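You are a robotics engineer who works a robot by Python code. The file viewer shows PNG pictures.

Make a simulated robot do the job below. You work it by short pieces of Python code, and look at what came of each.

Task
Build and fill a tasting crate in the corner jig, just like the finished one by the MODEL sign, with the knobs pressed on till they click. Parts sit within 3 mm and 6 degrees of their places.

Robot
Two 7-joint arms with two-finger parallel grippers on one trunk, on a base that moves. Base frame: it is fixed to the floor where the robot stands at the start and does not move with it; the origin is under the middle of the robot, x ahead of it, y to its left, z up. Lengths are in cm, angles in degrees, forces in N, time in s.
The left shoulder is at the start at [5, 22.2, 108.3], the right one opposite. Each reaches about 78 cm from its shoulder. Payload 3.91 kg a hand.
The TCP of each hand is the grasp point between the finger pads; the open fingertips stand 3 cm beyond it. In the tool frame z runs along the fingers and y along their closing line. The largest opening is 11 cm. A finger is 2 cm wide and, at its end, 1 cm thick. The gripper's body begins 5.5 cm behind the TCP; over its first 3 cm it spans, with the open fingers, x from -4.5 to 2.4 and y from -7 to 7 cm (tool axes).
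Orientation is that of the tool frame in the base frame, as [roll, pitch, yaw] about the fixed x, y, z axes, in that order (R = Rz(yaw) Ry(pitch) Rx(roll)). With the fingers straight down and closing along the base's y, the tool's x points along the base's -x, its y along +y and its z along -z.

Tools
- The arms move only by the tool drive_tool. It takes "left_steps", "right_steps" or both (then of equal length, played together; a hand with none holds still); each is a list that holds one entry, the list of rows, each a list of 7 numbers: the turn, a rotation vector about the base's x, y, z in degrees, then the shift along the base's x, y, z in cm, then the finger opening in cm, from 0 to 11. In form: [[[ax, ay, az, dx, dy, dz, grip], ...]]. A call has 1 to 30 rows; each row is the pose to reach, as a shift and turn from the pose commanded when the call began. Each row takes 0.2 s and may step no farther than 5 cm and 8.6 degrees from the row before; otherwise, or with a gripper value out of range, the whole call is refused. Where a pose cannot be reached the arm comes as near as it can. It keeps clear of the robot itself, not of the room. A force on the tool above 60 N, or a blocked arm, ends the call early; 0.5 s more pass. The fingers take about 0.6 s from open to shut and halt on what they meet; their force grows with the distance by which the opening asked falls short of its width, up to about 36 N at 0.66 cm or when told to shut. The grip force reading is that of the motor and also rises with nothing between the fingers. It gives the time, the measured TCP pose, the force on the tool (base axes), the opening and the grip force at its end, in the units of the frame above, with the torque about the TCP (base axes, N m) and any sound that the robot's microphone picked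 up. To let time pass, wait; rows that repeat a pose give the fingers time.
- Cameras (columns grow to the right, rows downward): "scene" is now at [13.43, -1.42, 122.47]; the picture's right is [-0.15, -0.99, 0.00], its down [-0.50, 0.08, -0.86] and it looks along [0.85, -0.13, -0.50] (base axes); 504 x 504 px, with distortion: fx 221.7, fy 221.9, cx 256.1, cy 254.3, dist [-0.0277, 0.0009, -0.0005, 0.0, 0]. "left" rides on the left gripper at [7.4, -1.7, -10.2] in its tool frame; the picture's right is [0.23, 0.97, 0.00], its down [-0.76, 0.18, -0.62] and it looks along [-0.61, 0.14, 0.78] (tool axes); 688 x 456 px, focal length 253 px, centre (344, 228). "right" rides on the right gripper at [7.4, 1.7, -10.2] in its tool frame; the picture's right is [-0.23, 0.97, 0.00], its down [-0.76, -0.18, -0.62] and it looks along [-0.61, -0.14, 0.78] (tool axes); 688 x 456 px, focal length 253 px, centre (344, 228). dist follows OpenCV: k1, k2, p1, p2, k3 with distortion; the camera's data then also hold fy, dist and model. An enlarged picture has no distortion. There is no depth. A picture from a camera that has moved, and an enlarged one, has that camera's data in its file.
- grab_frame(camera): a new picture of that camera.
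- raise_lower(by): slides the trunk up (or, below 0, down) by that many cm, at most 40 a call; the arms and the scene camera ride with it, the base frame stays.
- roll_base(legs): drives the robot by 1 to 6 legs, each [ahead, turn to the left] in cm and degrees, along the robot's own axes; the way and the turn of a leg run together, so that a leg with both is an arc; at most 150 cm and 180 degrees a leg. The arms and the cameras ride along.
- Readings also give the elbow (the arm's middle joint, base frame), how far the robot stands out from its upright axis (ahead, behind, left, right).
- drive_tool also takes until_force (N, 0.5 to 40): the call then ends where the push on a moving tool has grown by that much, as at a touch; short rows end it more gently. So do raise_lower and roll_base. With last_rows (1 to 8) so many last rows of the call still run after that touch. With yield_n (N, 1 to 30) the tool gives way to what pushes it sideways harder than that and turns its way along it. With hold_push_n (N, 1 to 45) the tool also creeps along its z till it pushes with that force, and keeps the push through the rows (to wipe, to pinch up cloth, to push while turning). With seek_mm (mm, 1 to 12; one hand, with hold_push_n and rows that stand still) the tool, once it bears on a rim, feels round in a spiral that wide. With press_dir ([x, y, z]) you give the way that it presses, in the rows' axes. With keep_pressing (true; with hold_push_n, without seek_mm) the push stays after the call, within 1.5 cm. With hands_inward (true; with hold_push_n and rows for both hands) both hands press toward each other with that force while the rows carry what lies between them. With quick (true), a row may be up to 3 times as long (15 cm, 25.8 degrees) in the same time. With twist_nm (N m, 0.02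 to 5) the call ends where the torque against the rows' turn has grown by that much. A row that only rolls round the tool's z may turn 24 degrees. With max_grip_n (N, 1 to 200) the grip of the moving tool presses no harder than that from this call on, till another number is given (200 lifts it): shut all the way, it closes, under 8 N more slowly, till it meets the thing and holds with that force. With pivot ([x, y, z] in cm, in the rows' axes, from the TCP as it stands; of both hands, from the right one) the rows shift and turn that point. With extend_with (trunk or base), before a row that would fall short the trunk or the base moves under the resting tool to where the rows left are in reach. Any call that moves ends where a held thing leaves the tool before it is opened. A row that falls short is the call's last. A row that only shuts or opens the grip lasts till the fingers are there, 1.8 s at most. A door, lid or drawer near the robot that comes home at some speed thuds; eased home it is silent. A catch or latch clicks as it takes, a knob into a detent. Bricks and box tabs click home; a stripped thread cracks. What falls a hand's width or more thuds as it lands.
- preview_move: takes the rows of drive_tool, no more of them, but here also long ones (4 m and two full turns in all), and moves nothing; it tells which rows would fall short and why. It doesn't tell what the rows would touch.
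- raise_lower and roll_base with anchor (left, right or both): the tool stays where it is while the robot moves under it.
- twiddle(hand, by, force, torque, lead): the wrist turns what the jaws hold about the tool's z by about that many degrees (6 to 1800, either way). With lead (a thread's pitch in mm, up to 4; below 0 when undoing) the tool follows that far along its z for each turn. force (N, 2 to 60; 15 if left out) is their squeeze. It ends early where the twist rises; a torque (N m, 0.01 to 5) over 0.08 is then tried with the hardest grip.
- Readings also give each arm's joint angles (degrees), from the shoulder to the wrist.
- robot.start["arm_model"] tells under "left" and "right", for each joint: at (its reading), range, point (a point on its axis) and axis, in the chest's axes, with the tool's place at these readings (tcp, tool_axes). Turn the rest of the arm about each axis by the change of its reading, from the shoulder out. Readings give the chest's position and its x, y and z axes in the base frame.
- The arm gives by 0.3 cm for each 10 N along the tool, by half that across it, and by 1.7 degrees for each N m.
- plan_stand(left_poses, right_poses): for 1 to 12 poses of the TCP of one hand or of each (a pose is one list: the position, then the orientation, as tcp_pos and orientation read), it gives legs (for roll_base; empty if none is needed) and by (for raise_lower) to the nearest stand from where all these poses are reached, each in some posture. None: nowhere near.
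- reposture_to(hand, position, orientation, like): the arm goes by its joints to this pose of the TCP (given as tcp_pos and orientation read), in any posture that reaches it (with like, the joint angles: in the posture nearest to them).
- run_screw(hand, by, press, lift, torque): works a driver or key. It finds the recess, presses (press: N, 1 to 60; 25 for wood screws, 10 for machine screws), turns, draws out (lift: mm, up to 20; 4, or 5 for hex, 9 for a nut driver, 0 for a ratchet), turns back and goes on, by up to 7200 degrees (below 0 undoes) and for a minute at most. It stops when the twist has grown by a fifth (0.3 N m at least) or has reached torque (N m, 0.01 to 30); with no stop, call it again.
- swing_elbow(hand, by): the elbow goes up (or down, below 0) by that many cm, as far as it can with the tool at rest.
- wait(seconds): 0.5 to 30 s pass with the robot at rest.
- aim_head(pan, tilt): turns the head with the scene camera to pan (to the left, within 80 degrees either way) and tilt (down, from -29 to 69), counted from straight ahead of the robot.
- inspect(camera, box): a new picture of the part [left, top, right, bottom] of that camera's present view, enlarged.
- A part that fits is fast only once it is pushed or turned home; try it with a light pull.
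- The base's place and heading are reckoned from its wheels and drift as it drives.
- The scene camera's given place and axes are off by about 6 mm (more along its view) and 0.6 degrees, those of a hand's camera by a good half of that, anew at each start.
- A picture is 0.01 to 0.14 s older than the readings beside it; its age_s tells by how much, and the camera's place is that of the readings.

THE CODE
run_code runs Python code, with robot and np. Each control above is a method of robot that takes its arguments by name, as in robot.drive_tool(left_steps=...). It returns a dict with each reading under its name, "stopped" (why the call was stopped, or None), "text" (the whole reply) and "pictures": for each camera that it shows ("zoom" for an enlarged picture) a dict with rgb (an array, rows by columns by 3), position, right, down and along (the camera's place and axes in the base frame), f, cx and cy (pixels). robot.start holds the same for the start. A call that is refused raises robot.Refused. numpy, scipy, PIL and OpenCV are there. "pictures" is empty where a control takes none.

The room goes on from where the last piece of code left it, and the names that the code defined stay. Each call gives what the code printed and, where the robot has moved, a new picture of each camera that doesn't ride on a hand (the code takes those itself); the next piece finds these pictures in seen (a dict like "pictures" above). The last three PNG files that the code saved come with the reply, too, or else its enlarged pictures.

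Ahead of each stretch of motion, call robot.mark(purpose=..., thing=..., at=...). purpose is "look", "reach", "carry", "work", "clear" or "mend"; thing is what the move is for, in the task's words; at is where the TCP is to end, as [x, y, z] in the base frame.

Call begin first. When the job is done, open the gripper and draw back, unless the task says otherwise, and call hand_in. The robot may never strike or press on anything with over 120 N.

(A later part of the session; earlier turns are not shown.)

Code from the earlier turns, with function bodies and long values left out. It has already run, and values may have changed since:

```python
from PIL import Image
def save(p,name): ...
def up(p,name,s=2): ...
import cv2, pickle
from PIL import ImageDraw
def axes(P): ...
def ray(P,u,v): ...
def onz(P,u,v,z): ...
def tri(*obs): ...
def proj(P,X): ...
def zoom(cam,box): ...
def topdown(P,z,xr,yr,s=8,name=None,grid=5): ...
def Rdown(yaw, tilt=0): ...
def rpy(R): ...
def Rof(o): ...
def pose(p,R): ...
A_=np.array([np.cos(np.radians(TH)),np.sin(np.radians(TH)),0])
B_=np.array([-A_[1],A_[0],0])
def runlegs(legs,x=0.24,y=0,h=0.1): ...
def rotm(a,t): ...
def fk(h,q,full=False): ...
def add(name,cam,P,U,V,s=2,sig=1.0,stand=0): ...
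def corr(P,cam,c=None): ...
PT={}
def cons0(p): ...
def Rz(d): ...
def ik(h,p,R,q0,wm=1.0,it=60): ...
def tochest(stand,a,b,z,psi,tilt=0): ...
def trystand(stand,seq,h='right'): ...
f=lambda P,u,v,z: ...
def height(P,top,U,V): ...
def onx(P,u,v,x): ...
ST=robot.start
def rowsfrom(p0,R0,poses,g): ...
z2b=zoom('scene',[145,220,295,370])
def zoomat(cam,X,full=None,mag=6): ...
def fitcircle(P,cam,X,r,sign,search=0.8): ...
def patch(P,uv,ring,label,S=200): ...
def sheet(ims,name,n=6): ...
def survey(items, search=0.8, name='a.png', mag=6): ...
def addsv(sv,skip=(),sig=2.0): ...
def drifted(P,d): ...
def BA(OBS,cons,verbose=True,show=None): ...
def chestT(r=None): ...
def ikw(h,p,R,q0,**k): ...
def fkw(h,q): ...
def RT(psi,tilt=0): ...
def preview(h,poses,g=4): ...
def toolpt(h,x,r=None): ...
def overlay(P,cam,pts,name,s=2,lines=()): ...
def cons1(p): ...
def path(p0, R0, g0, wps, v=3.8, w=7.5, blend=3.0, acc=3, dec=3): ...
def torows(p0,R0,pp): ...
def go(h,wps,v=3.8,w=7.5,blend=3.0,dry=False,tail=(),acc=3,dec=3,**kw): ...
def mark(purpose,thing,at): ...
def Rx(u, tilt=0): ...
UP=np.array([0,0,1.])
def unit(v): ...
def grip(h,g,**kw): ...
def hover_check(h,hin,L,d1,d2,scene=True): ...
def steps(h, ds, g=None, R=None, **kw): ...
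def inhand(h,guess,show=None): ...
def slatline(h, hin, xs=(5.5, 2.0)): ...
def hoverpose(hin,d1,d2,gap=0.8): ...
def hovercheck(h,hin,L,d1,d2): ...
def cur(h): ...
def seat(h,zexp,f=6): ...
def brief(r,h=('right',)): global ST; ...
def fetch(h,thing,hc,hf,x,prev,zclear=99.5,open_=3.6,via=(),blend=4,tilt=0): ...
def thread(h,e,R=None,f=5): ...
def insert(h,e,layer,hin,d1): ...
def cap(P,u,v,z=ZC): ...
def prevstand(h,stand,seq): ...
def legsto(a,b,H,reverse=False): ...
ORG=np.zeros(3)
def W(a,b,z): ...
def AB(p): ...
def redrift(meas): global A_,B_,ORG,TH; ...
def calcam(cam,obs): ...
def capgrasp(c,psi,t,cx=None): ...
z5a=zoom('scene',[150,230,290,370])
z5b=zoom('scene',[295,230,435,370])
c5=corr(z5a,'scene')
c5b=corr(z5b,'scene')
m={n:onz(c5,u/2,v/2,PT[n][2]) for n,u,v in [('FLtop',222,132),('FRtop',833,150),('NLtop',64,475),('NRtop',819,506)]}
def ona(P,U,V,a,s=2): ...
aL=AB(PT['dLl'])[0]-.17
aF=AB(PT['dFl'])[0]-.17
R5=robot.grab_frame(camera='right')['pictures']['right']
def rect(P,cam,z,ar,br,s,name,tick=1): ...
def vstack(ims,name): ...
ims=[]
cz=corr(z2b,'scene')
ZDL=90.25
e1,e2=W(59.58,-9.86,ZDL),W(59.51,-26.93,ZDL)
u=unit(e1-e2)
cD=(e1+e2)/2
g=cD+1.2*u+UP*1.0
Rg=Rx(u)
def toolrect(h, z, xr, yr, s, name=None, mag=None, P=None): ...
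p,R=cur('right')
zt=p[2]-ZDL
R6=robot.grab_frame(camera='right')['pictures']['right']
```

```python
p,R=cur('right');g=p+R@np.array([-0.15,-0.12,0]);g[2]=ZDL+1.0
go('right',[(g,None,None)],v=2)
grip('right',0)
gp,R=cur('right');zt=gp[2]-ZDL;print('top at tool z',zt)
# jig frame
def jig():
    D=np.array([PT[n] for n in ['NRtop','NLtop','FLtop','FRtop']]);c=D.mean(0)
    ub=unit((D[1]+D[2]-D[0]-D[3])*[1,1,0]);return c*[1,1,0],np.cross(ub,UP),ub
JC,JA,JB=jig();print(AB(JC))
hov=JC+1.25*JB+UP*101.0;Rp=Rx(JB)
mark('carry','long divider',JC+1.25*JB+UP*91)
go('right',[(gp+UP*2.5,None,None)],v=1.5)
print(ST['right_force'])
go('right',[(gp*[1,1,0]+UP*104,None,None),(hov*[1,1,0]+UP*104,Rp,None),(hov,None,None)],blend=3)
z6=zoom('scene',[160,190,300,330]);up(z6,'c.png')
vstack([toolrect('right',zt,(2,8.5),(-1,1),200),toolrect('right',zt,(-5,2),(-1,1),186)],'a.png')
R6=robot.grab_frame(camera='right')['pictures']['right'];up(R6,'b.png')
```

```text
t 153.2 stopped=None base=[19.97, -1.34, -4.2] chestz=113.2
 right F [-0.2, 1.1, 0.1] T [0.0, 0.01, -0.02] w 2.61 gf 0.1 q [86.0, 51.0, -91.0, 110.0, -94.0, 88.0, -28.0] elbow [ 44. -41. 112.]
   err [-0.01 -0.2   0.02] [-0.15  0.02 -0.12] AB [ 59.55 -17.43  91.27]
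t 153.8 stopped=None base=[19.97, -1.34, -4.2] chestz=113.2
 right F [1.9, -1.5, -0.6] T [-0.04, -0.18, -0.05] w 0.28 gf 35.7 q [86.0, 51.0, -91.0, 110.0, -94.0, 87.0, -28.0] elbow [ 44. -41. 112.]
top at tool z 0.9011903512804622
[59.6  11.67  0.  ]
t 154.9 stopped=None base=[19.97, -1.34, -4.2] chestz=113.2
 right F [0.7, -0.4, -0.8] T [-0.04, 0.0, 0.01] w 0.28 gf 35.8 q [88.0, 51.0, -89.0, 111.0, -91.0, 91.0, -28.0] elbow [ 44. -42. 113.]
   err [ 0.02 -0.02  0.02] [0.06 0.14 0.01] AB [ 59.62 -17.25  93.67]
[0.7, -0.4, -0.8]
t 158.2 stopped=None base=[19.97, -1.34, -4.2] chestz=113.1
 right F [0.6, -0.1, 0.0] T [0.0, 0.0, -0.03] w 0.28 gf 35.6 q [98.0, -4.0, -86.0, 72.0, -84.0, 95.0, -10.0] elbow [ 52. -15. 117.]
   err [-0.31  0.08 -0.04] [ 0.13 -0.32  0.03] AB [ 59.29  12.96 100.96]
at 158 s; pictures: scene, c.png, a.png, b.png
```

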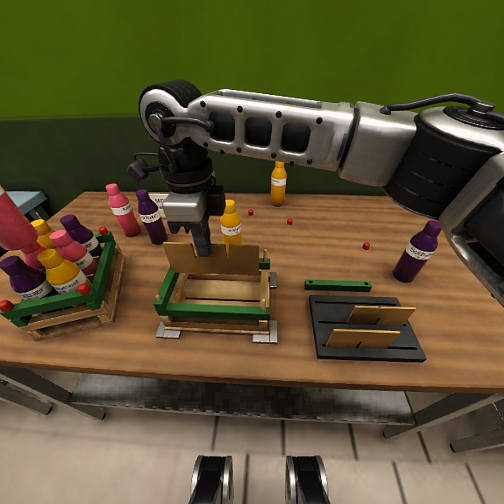

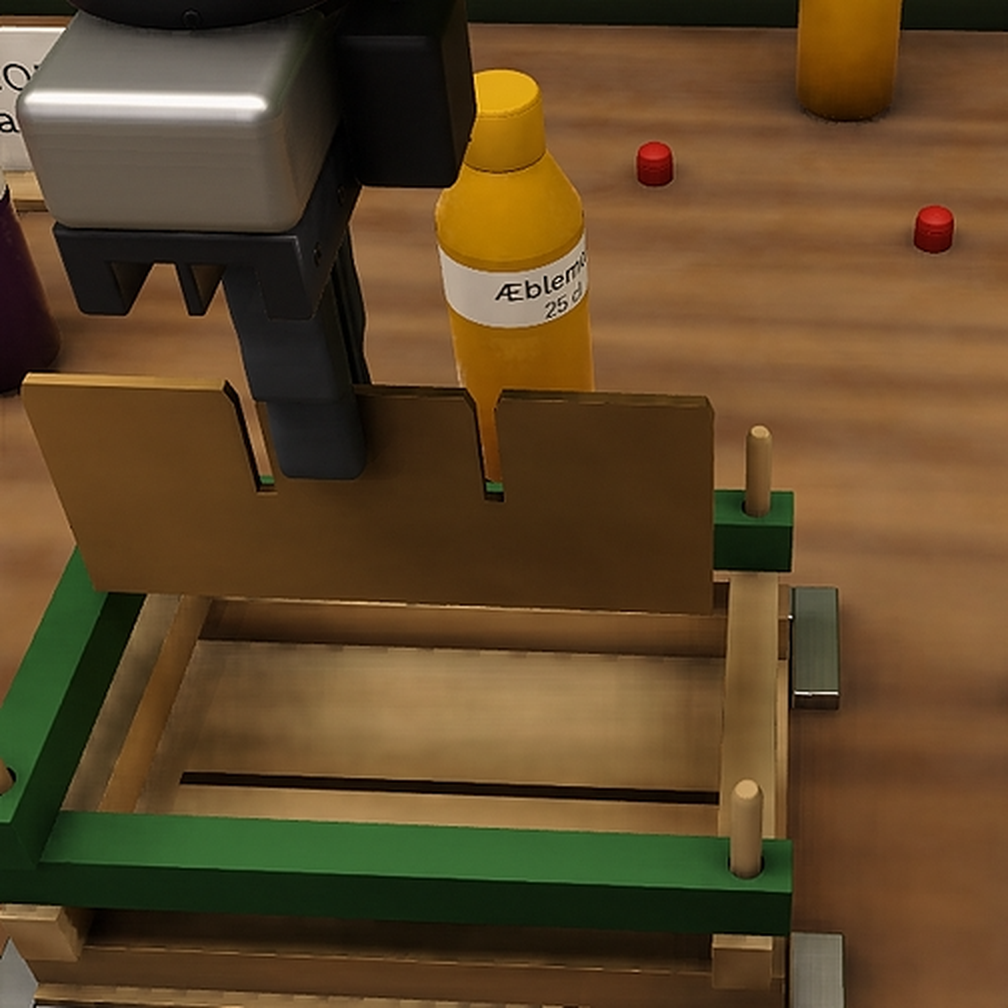

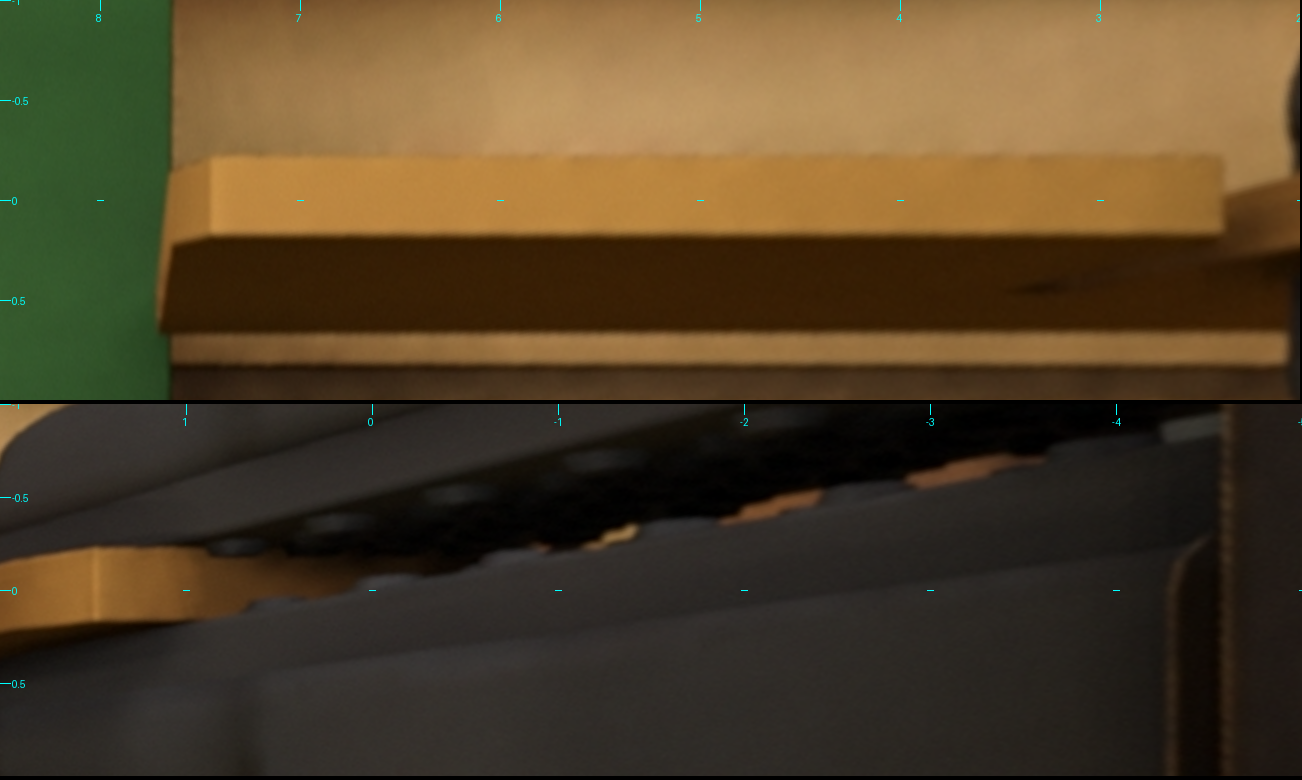

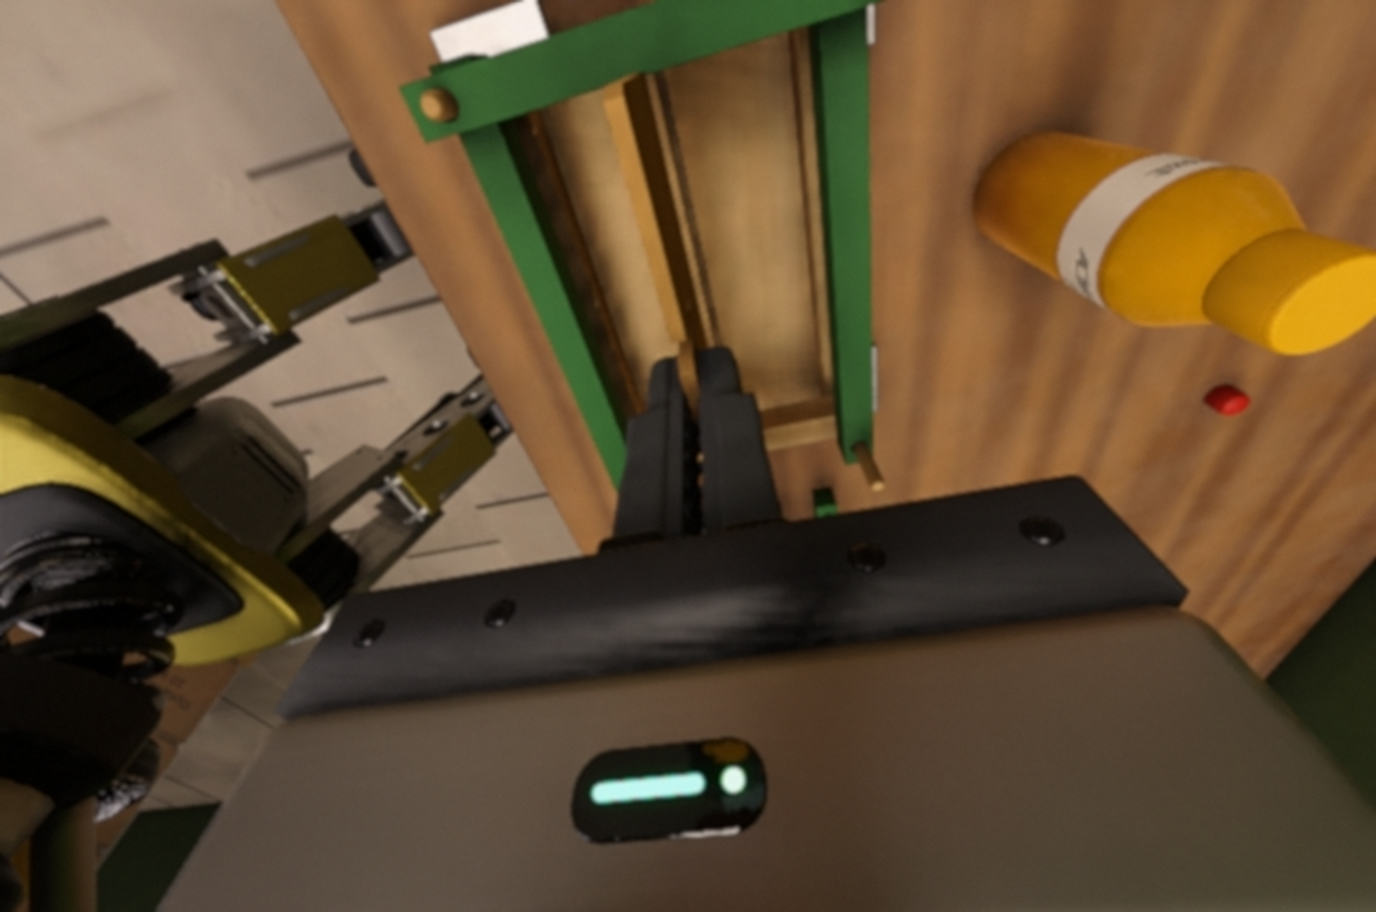

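```python
def vrect(P,cam,o,u,ur,zr,s,name=None):
    # picture of the upright plane through o along u (u grows to the left)
    uu=np.arange(ur[1],ur[0],-1/s)-.5/s;zz=np.arange(zr[1],zr[0],-1/s)-.5/s
    Z,U=np.meshgrid(zz,uu,indexing='ij');X=o*[1,1,0]+U.ravel()[:,None]*u+Z.ravel()[:,None]*UP
    uv=proj(corr(P,cam),X).reshape(Z.shape+(2,)).astype(np.float32)-.5
    I=Image.fromarray(cv2.remap(P['rgb'],uv[...,0],uv[...,1],cv2.INTER_CUBIC));d=ImageDraw.Draw(I)
    for z in np.arange(np.ceil(zr[0]),zr[1]): r=(zr[1]-z)*s;d.line([(0,r),(10,r)],fill='cyan');d.text((12,r-5),'%g'%z,fill='cyan')
    for b in np.arange(np.ceil(ur[0]),ur[1]): c=(ur[1]-b)*s;d.line([(c,0),(c,10)],fill='cyan');d.text((c-6,12),'%g'%b,fill='cyan')
    if name: I.save(name)
    return I
p,R=cur('right');print(rpy(R),AB(p))
Z=zoom('scene',[158,205,278,325]);o=JC+((p-JC)@JA-0.22)*JA
vrect(Z,'scene',o,JB,(-10,10),(91.5,101.5),68,'a.png')
zg=p[2]-83.1
vstack([toolrect('right',zg,(2,9),(-1.5,1.5),186),toolrect('right',zg,(-5,2),(-1.5,1.5),186)],'b.png')
```

```text
[179.7   -0.17  82.66] [ 59.29  12.96 100.96]
at 158 s; pictures: a.png, b.png
```

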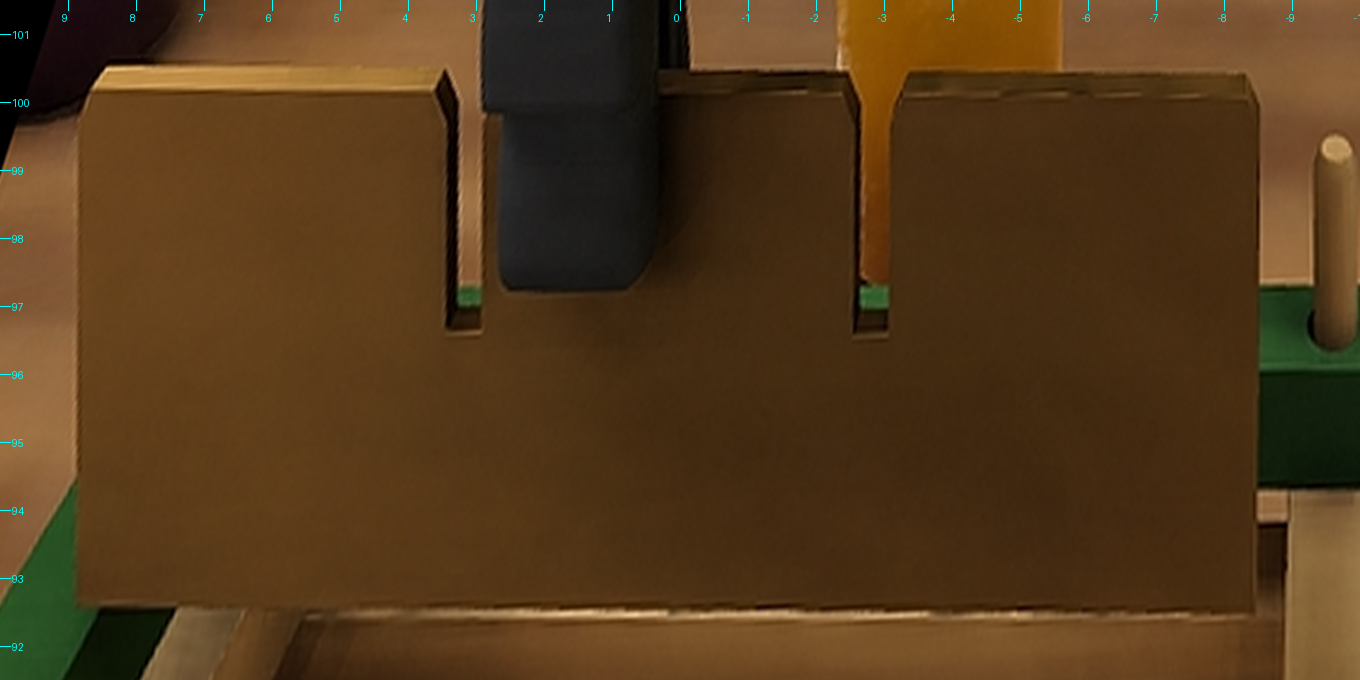

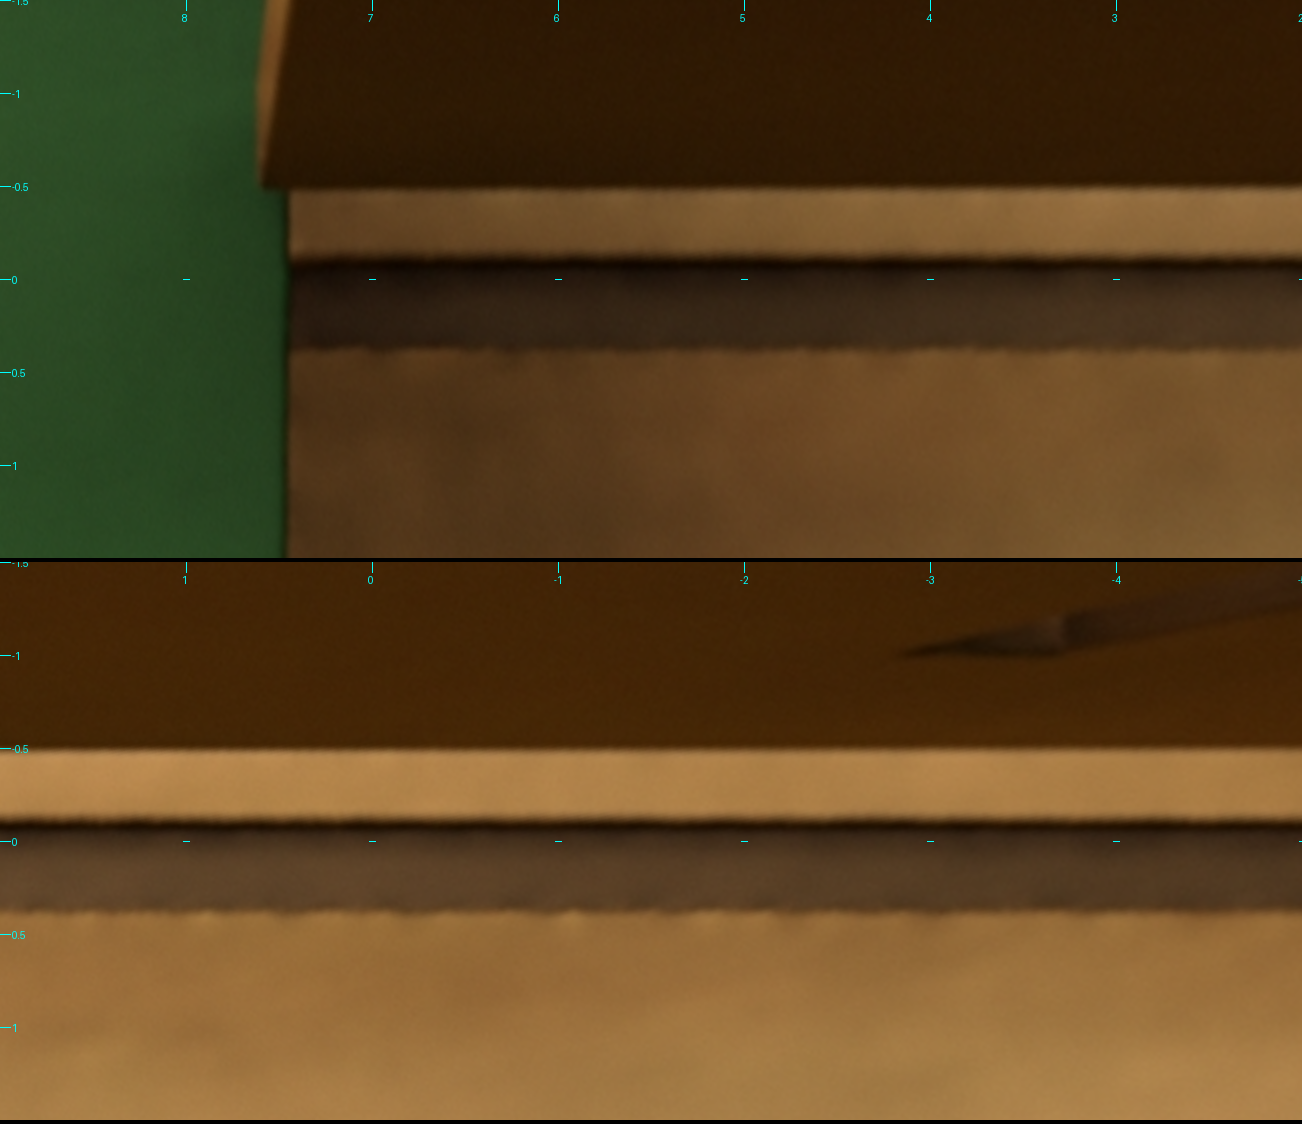

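```python
def jrect(P,cam,z,ar,br,s,name=None):
    Q=corr(P,cam);aa=np.arange(ar[1],ar[0],-1/s)-.5/s;bb=np.arange(br[1],br[0],-1/s)-.5/s
    A,B=np.meshgrid(aa,bb,indexing='ij');X=JC+A.ravel()[:,None]*JA+B.ravel()[:,None]*JB+UP*z
    uv=proj(Q,X).reshape(A.shape+(2,)).astype(np.float32)-.5
    I=Image.fromarray(cv2.remap(P['rgb'],uv[...,0],uv[...,1],cv2.INTER_CUBIC));d=ImageDraw.Draw(I)
    for a in np.arange(np.ceil(ar[0]*2)/2,ar[1],.5): r=(ar[1]-a)*s;d.line([(0,r),(10,r)],fill='cyan');d.text((12,r-5),'%g'%a,fill='cyan')
    for b in np.arange(np.ceil(br[0]*2)/2,br[1],.5): c=(br[1]-b)*s;d.line([(c,0),(c,10)],fill='cyan');d.text((c-8,12),'%g'%b,fill='cyan')
    if name: I.save(name)
    return I
def hstack(ims,name=None):
    I=Image.new('RGB',(sum(m.width+4 for m in ims),max(m.height for m in ims)));x=0
    for m in ims: I.paste(m,(x,0));x+=m.width+4
    if name: I.save(name)
    return I
def J(a,b,z): return JC+a*JA+b*JB+z*UP
def toJ(p): return np.array([(p-JC)@JA,(p-JC)@JB,p[2]])
ims=[]
for b0,z in ((9.3,91.9),(9.3,87.5),(8.7,83.1),(-9.3,87.5)):
    ims.append(jrect(zoomat('scene',J(0,b0,z),mag=12),'scene',z,(-1.5,1.5),(b0-1.4,b0+1.4),125))
hstack(ims,'a.png')
print('groove (hand)',toJ(p+R@[7,0.13,zg]),toJ(p+R@[-5,0.13,zg]),'div bottom ends',toJ(p+R@[7.656,-.05,8.45]),toJ(p+R@[7.656-17.35,-.05,8.45]),'green face',toJ(p+R@[7.55,0,p[2]-91.9]))
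```

```text
groove (hand) [-0.1   8.34 83.12] [-0.09 -3.66 83.09] div bottom ends [-0.33  8.97 92.53] [-0.32 -8.38 92.48] green face [-0.27  8.87 91.92]
at 158 s; pictures: a.png
```

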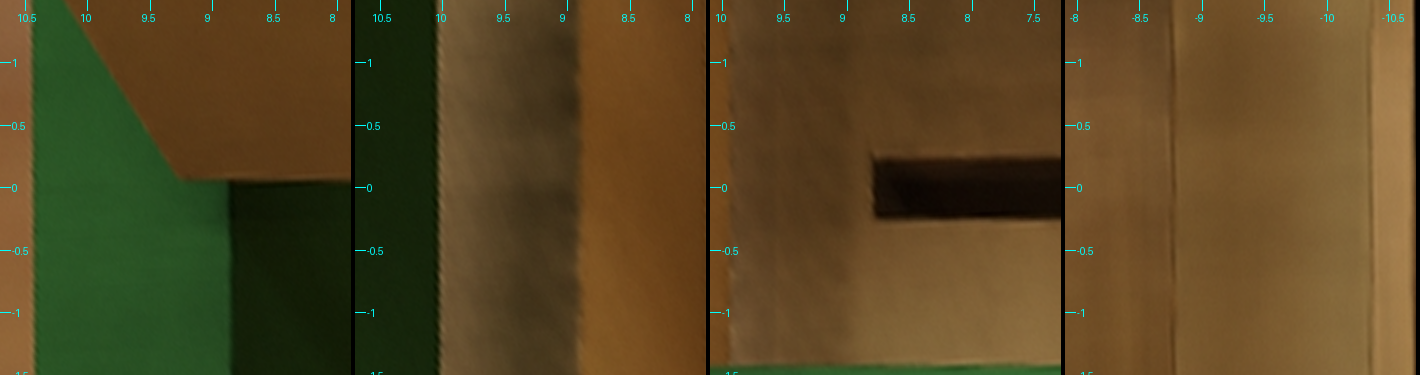

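```python
e=0.23*JA-0.2*JB
p,R=cur('right');D=92.5-84.1
ds=[e-UP*.1,e-UP*.4]+[e-UP*(.4+(D-.4)*i/9) for i in range(1,10)]
r=steps('right',ds,until_force=3)
def groovecheck():
    p,R=cur('right');zg=p[2]-83.1;print(rpy(R),toJ(p))
    a=toolrect('right',zg,(2,9),(-1,1.5),186);b=toolrect('right',zg,(-5,2),(-1,1.5),186)
    ims=[jrect(zoomat('scene',J(0,b0,83.1),mag=12),'scene',83.1,(-1.3,1.5),(b0-2.5,b0+2.5),130) for b0 in (7.3,-7.3)]
    vstack([a,b,hstack(ims)],'a.png')
groovecheck()
```

```text
t 161.2 stopped=stopped in row 8 (right hand): the force on the tool changed by as much as was asked; the commanded pose now lies on the row's line, as far along as the tool got base=[19.97, -1.34, -4.2] chestz=113.1
 right F [0.2, -0.1, -0.8] T [0.02, -0.01, -0.03] w 0.28 gf 36.0 q [93.0, -4.0, -90.0, 73.0, -87.0, 90.0, -10.0] elbow [ 53. -15. 115.]
   err [ 0.25 -0.33  3.66] AB [59.8  12.47 96.22]
[179.65  -0.09  82.69] [ 0.2   0.79 96.22]
at 161 s; pictures: scene, a.png
```

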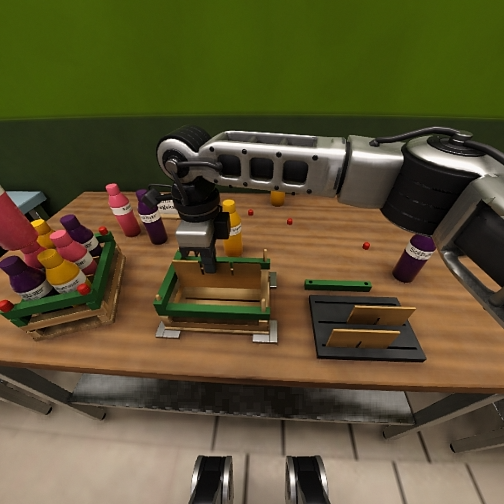

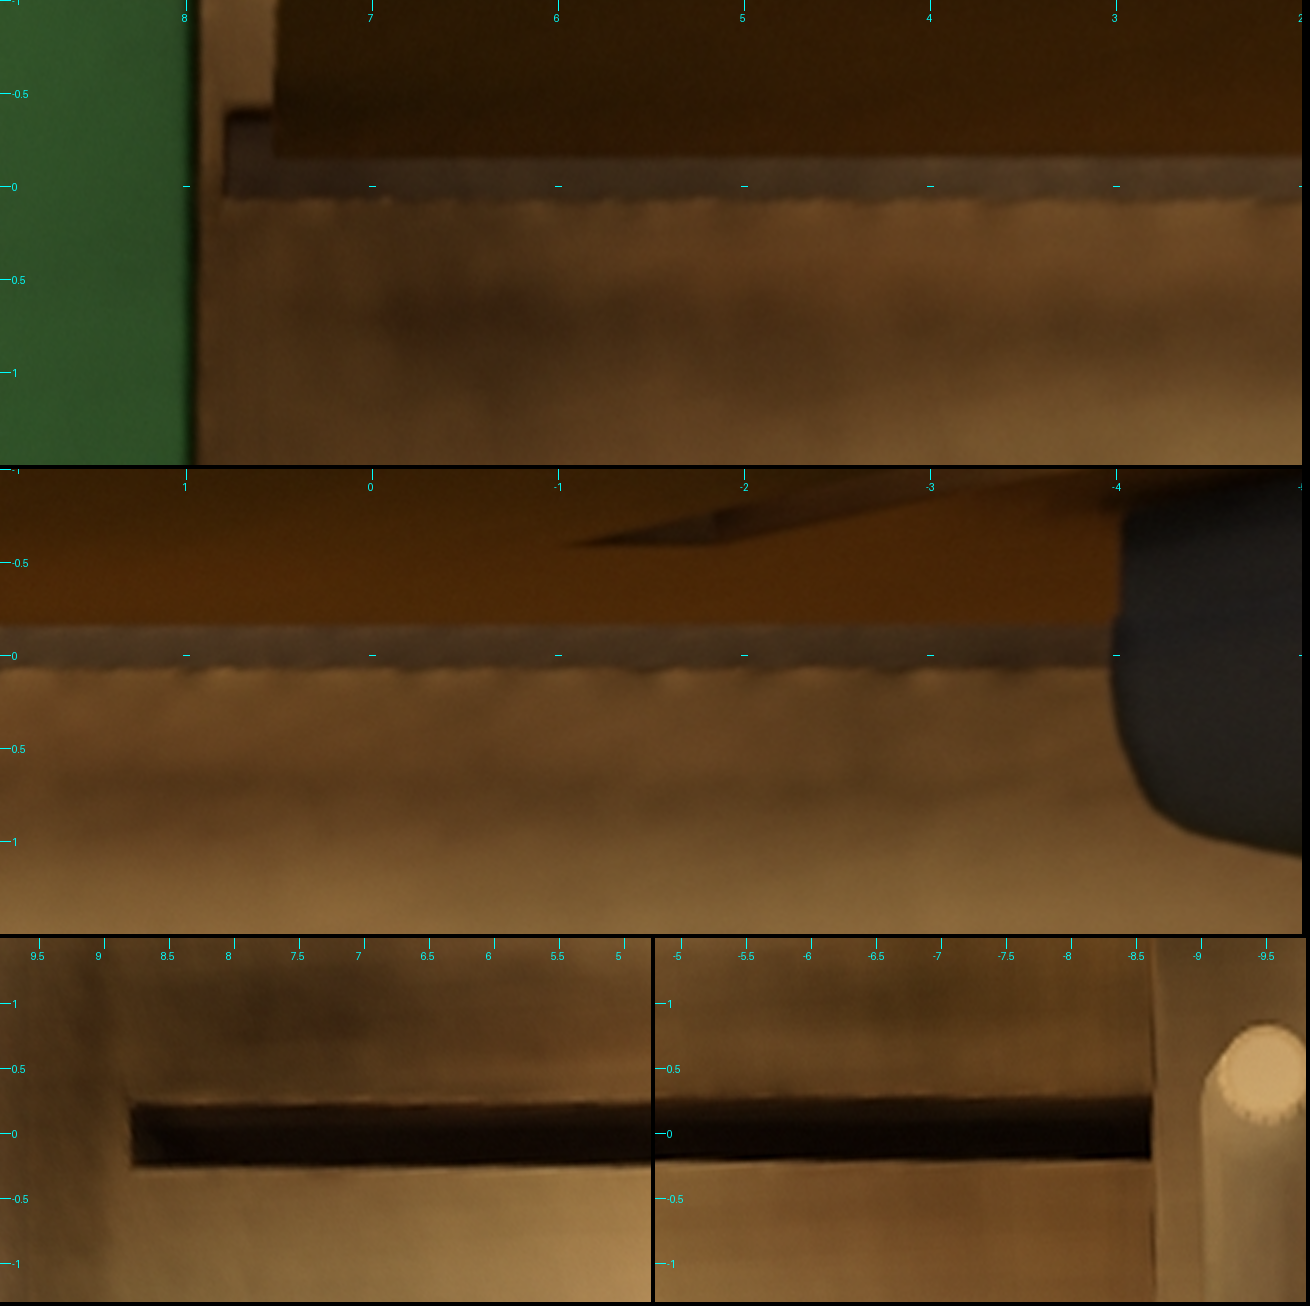

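```python
e=-0.09*JA+0.18*JB
ds=[e,e-UP*.15,e-UP*.6,e-UP*1.5,e-UP*2.5,e-UP*3.4,e-UP*3.8]
r=steps('right',ds,until_force=3)
groovecheck()
```

```text
t 163.6 stopped=None base=[19.97, -1.34, -4.2] chestz=113.1
 right F [1.3, 0.5, -0.9] T [0.01, 0.03, 0.01] w 0.28 gf 35.9 q [90.0, -4.0, -93.0, 73.0, -90.0, 87.0, -10.0] elbow [ 52. -15. 112.]
   err [-0.14  0.14 -0.03] AB [59.56 12.77 92.39]
[179.69  -0.07  82.75] [-0.05  1.1  92.39]
at 164 s; pictures: scene, a.png
```

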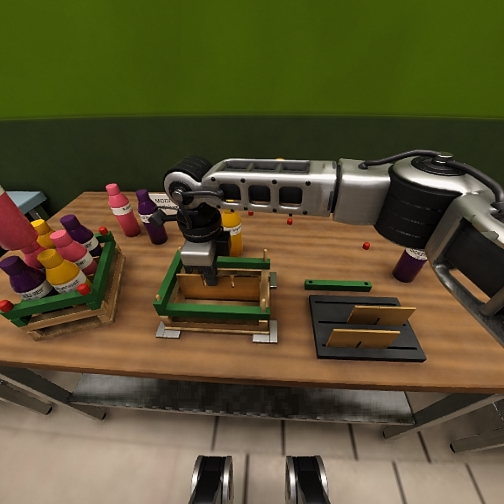

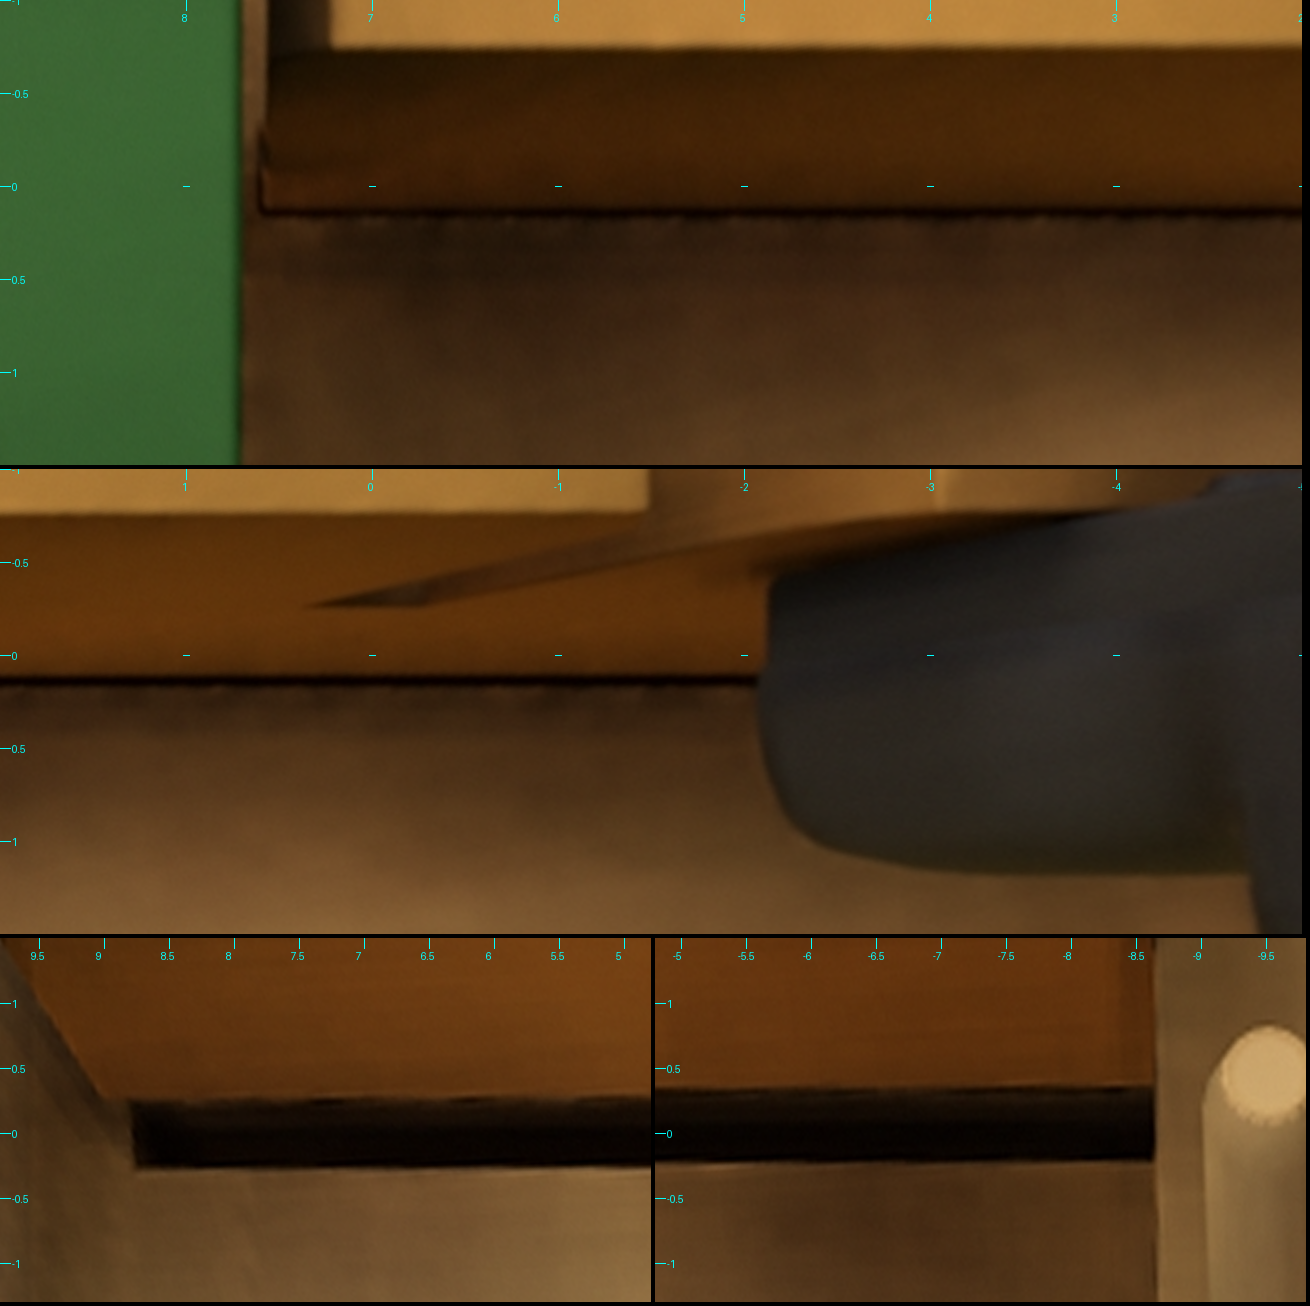

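```python
e=-0.045*JA-0.02*JB
ds=[e-UP*.1,e-UP*.4,e-UP*.7,e-UP*1.0,e-UP*1.3,e-UP*1.6,e-UP*1.9]
r=steps('right',ds,until_force=5)
groovecheck()
```

```text
t 165.2 stopped=stopped in row 5 (right hand): the force on the tool changed by as much as was asked; the commanded pose now lies on the row's line, as far along as the tool got base=[19.97, -1.34, -4.2] chestz=113.1
 right F [0.5, -0.9, 2.2] T [0.07, -0.02, 0.01] w 0.28 gf 36.3 q [89.0, -4.0, -93.0, 73.0, -90.0, 86.0, -10.0] elbow [ 53. -15. 112.]
   err [0.24 0.18 1.21] AB [59.73 12.96 91.7 ]
[179.56  -0.15  82.72] [ 0.12  1.29 91.7 ]
at 165 s; pictures: scene, a.png
```

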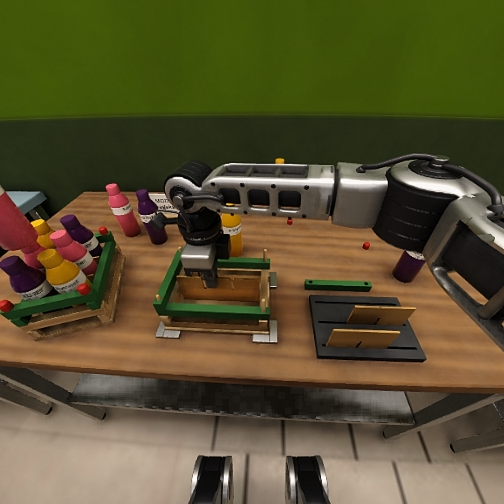

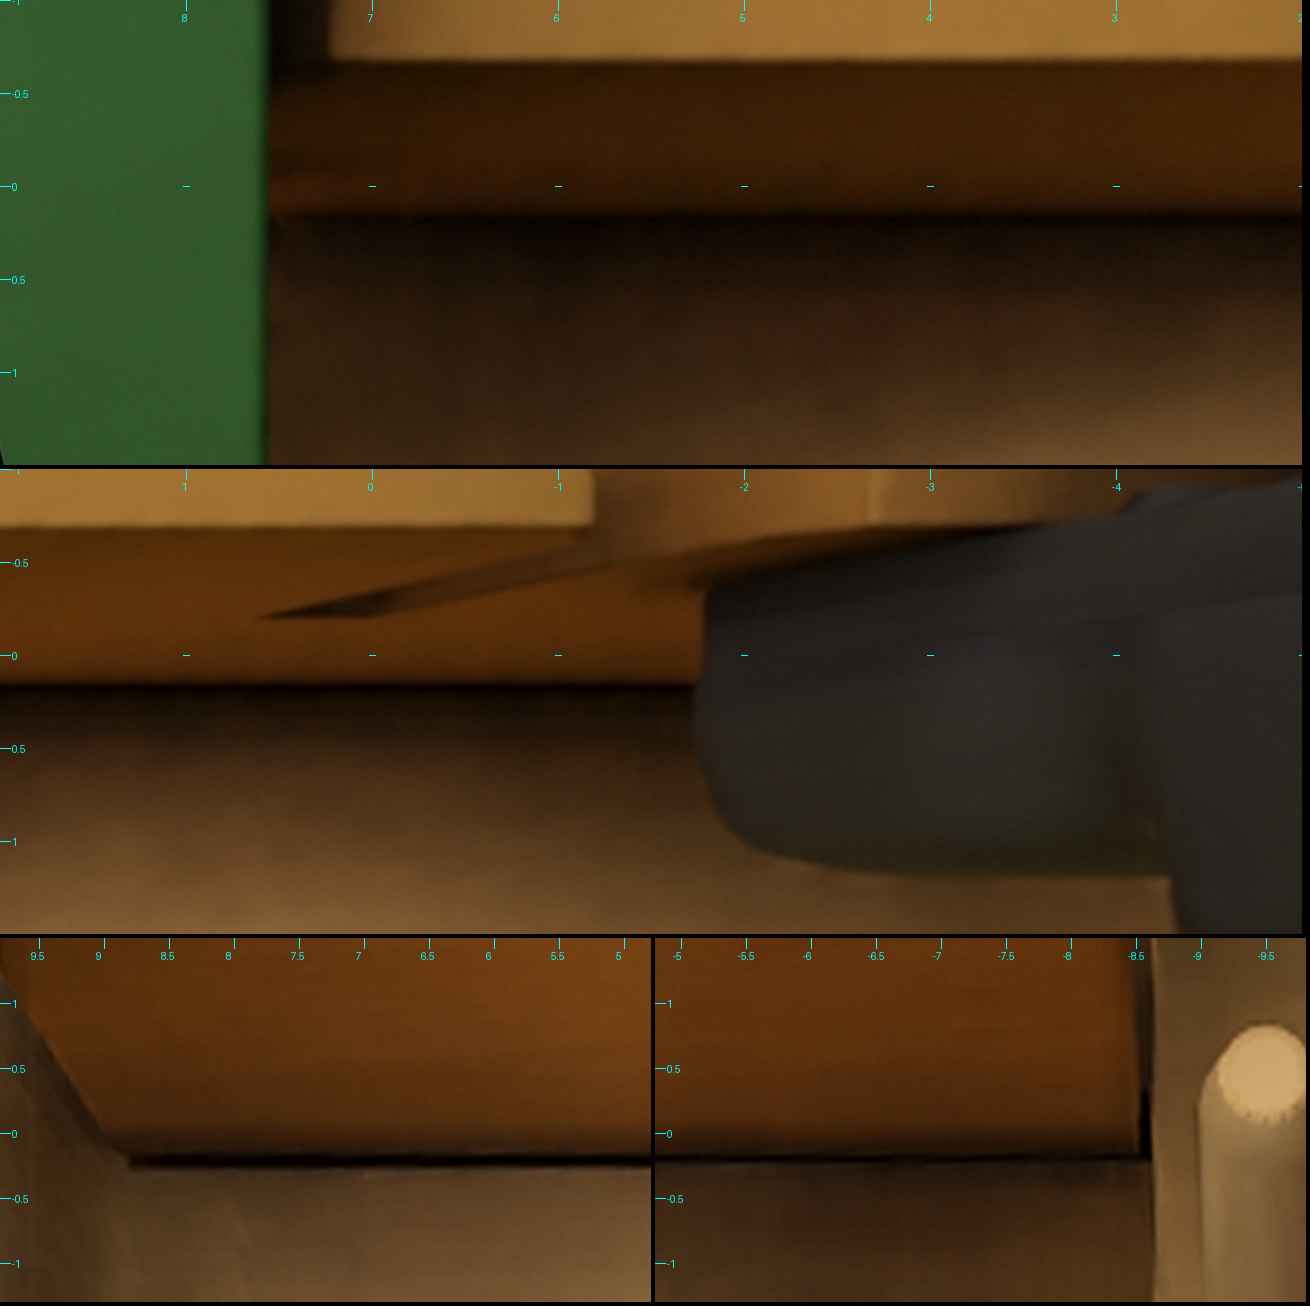

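```python
e=-0.02*JA-0.15*JB
ds=[e+UP*.05,e-UP*.1,e-UP*.35,e-UP*.6,e-UP*.85,e-UP*1.1]
r=steps('right',ds,until_force=5)
groovecheck()
```

```text
t 166.6 stopped=stopped in row 4 (right hand): the force on the tool changed by as much as was asked; the commanded pose now lies on the row's line, as far along as the tool got base=[19.97, -1.34, -4.2] chestz=113.1
 right F [0.6, -0.5, 0.9] T [0.0, -0.01, -0.02] w 0.28 gf 35.9 q [89.0, -4.0, -93.0, 74.0, -90.0, 86.0, -10.0] elbow [ 52. -15. 112.]
   err [-0.25 -0.13  1.22] AB [59.47 12.65 91.82]
[179.7   -0.1   82.62] [-0.13  0.98 91.82]
at 167 s; pictures: scene, a.png
```

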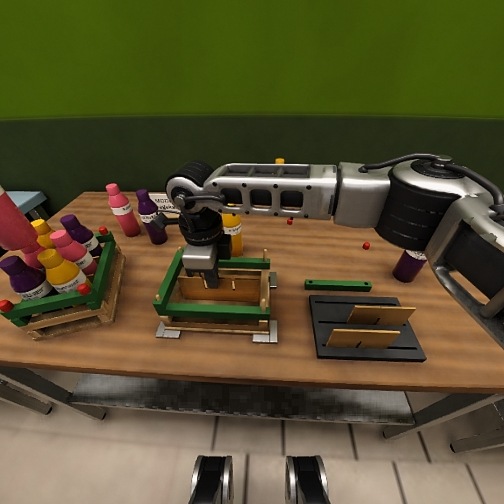

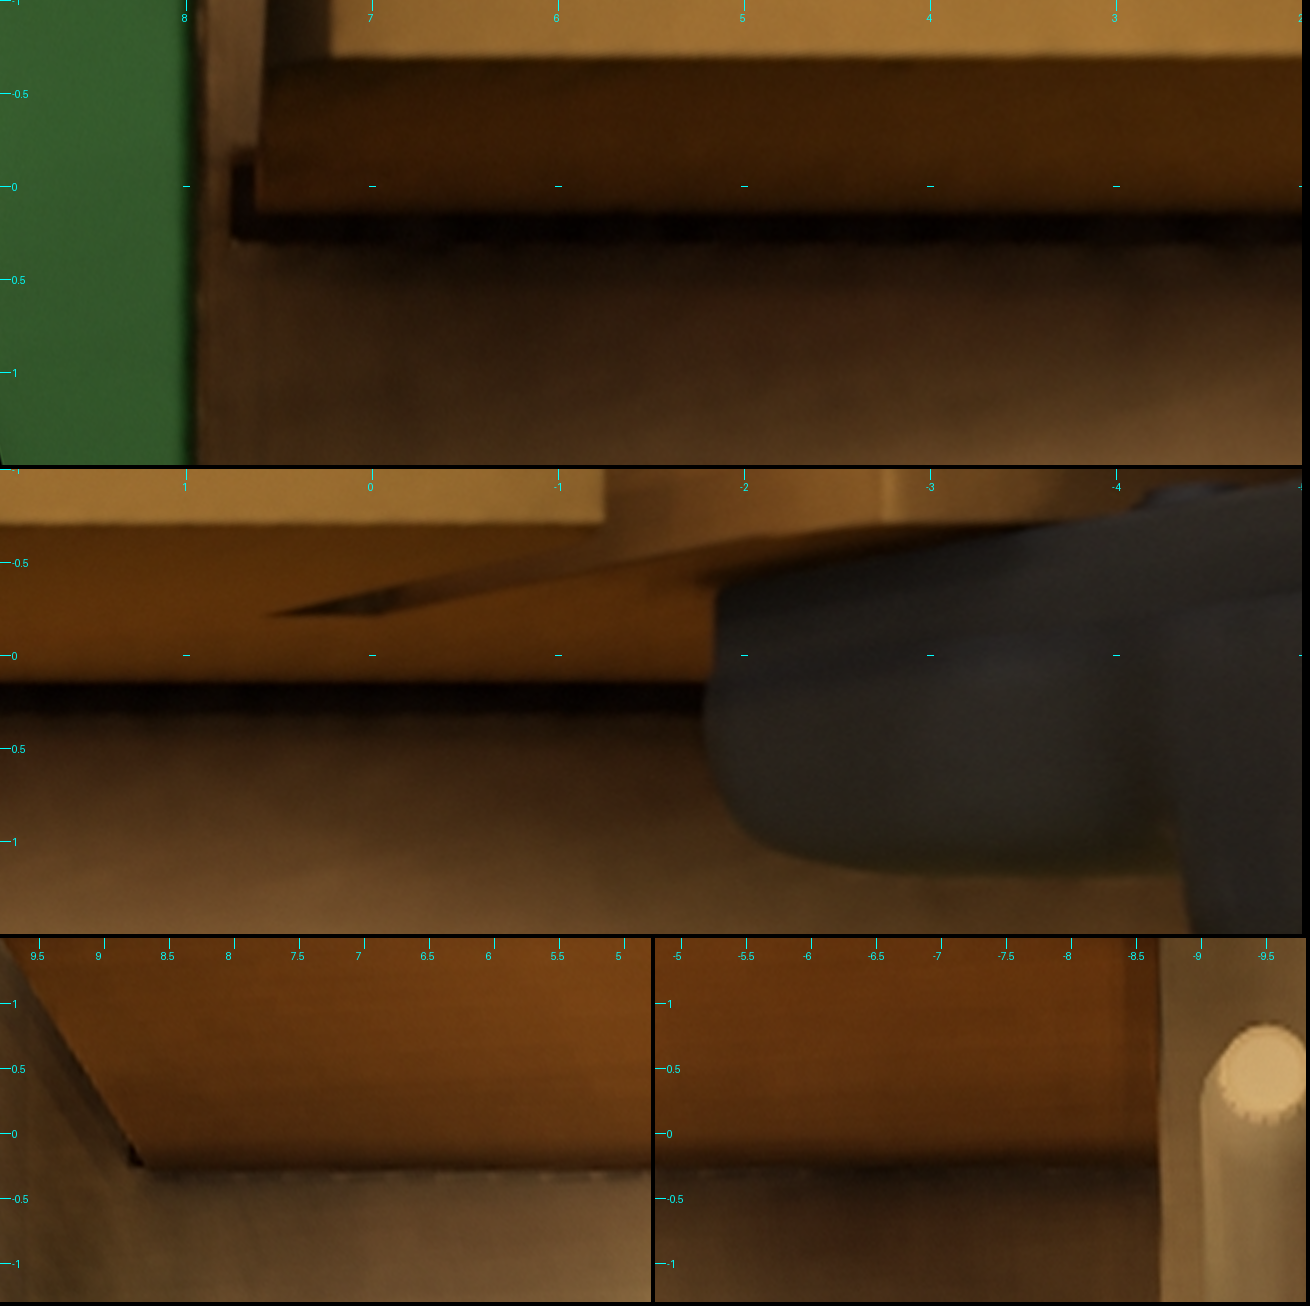

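```python
ds=[0*JA]+[(0.18*JA+0.09*JB)*i/6 for i in range(1,7)]+[0.15*JA+0.07*JB,0.12*JA+0.06*JB,0.12*JA+0.06*JB]
r=steps('right',ds,hold_push_n=3)
groovecheck()
```

```text
t 168.8 stopped=None base=[19.97, -1.34, -4.2] chestz=113.1
 right F [-0.6, 0.4, 3.1] T [-0.17, 0.03, -0.03] w 0.28 gf 35.9 q [89.0, -4.0, -94.0, 73.0, -90.0, 87.0, -10.0] elbow [ 52. -15. 112.]
   err [ 0.18  0.02 -0.25] AB [59.77 12.76 91.56]
[179.74   0.17  82.56] [ 0.17  1.08 91.56]
at 169 s; pictures: scene, a.png
```

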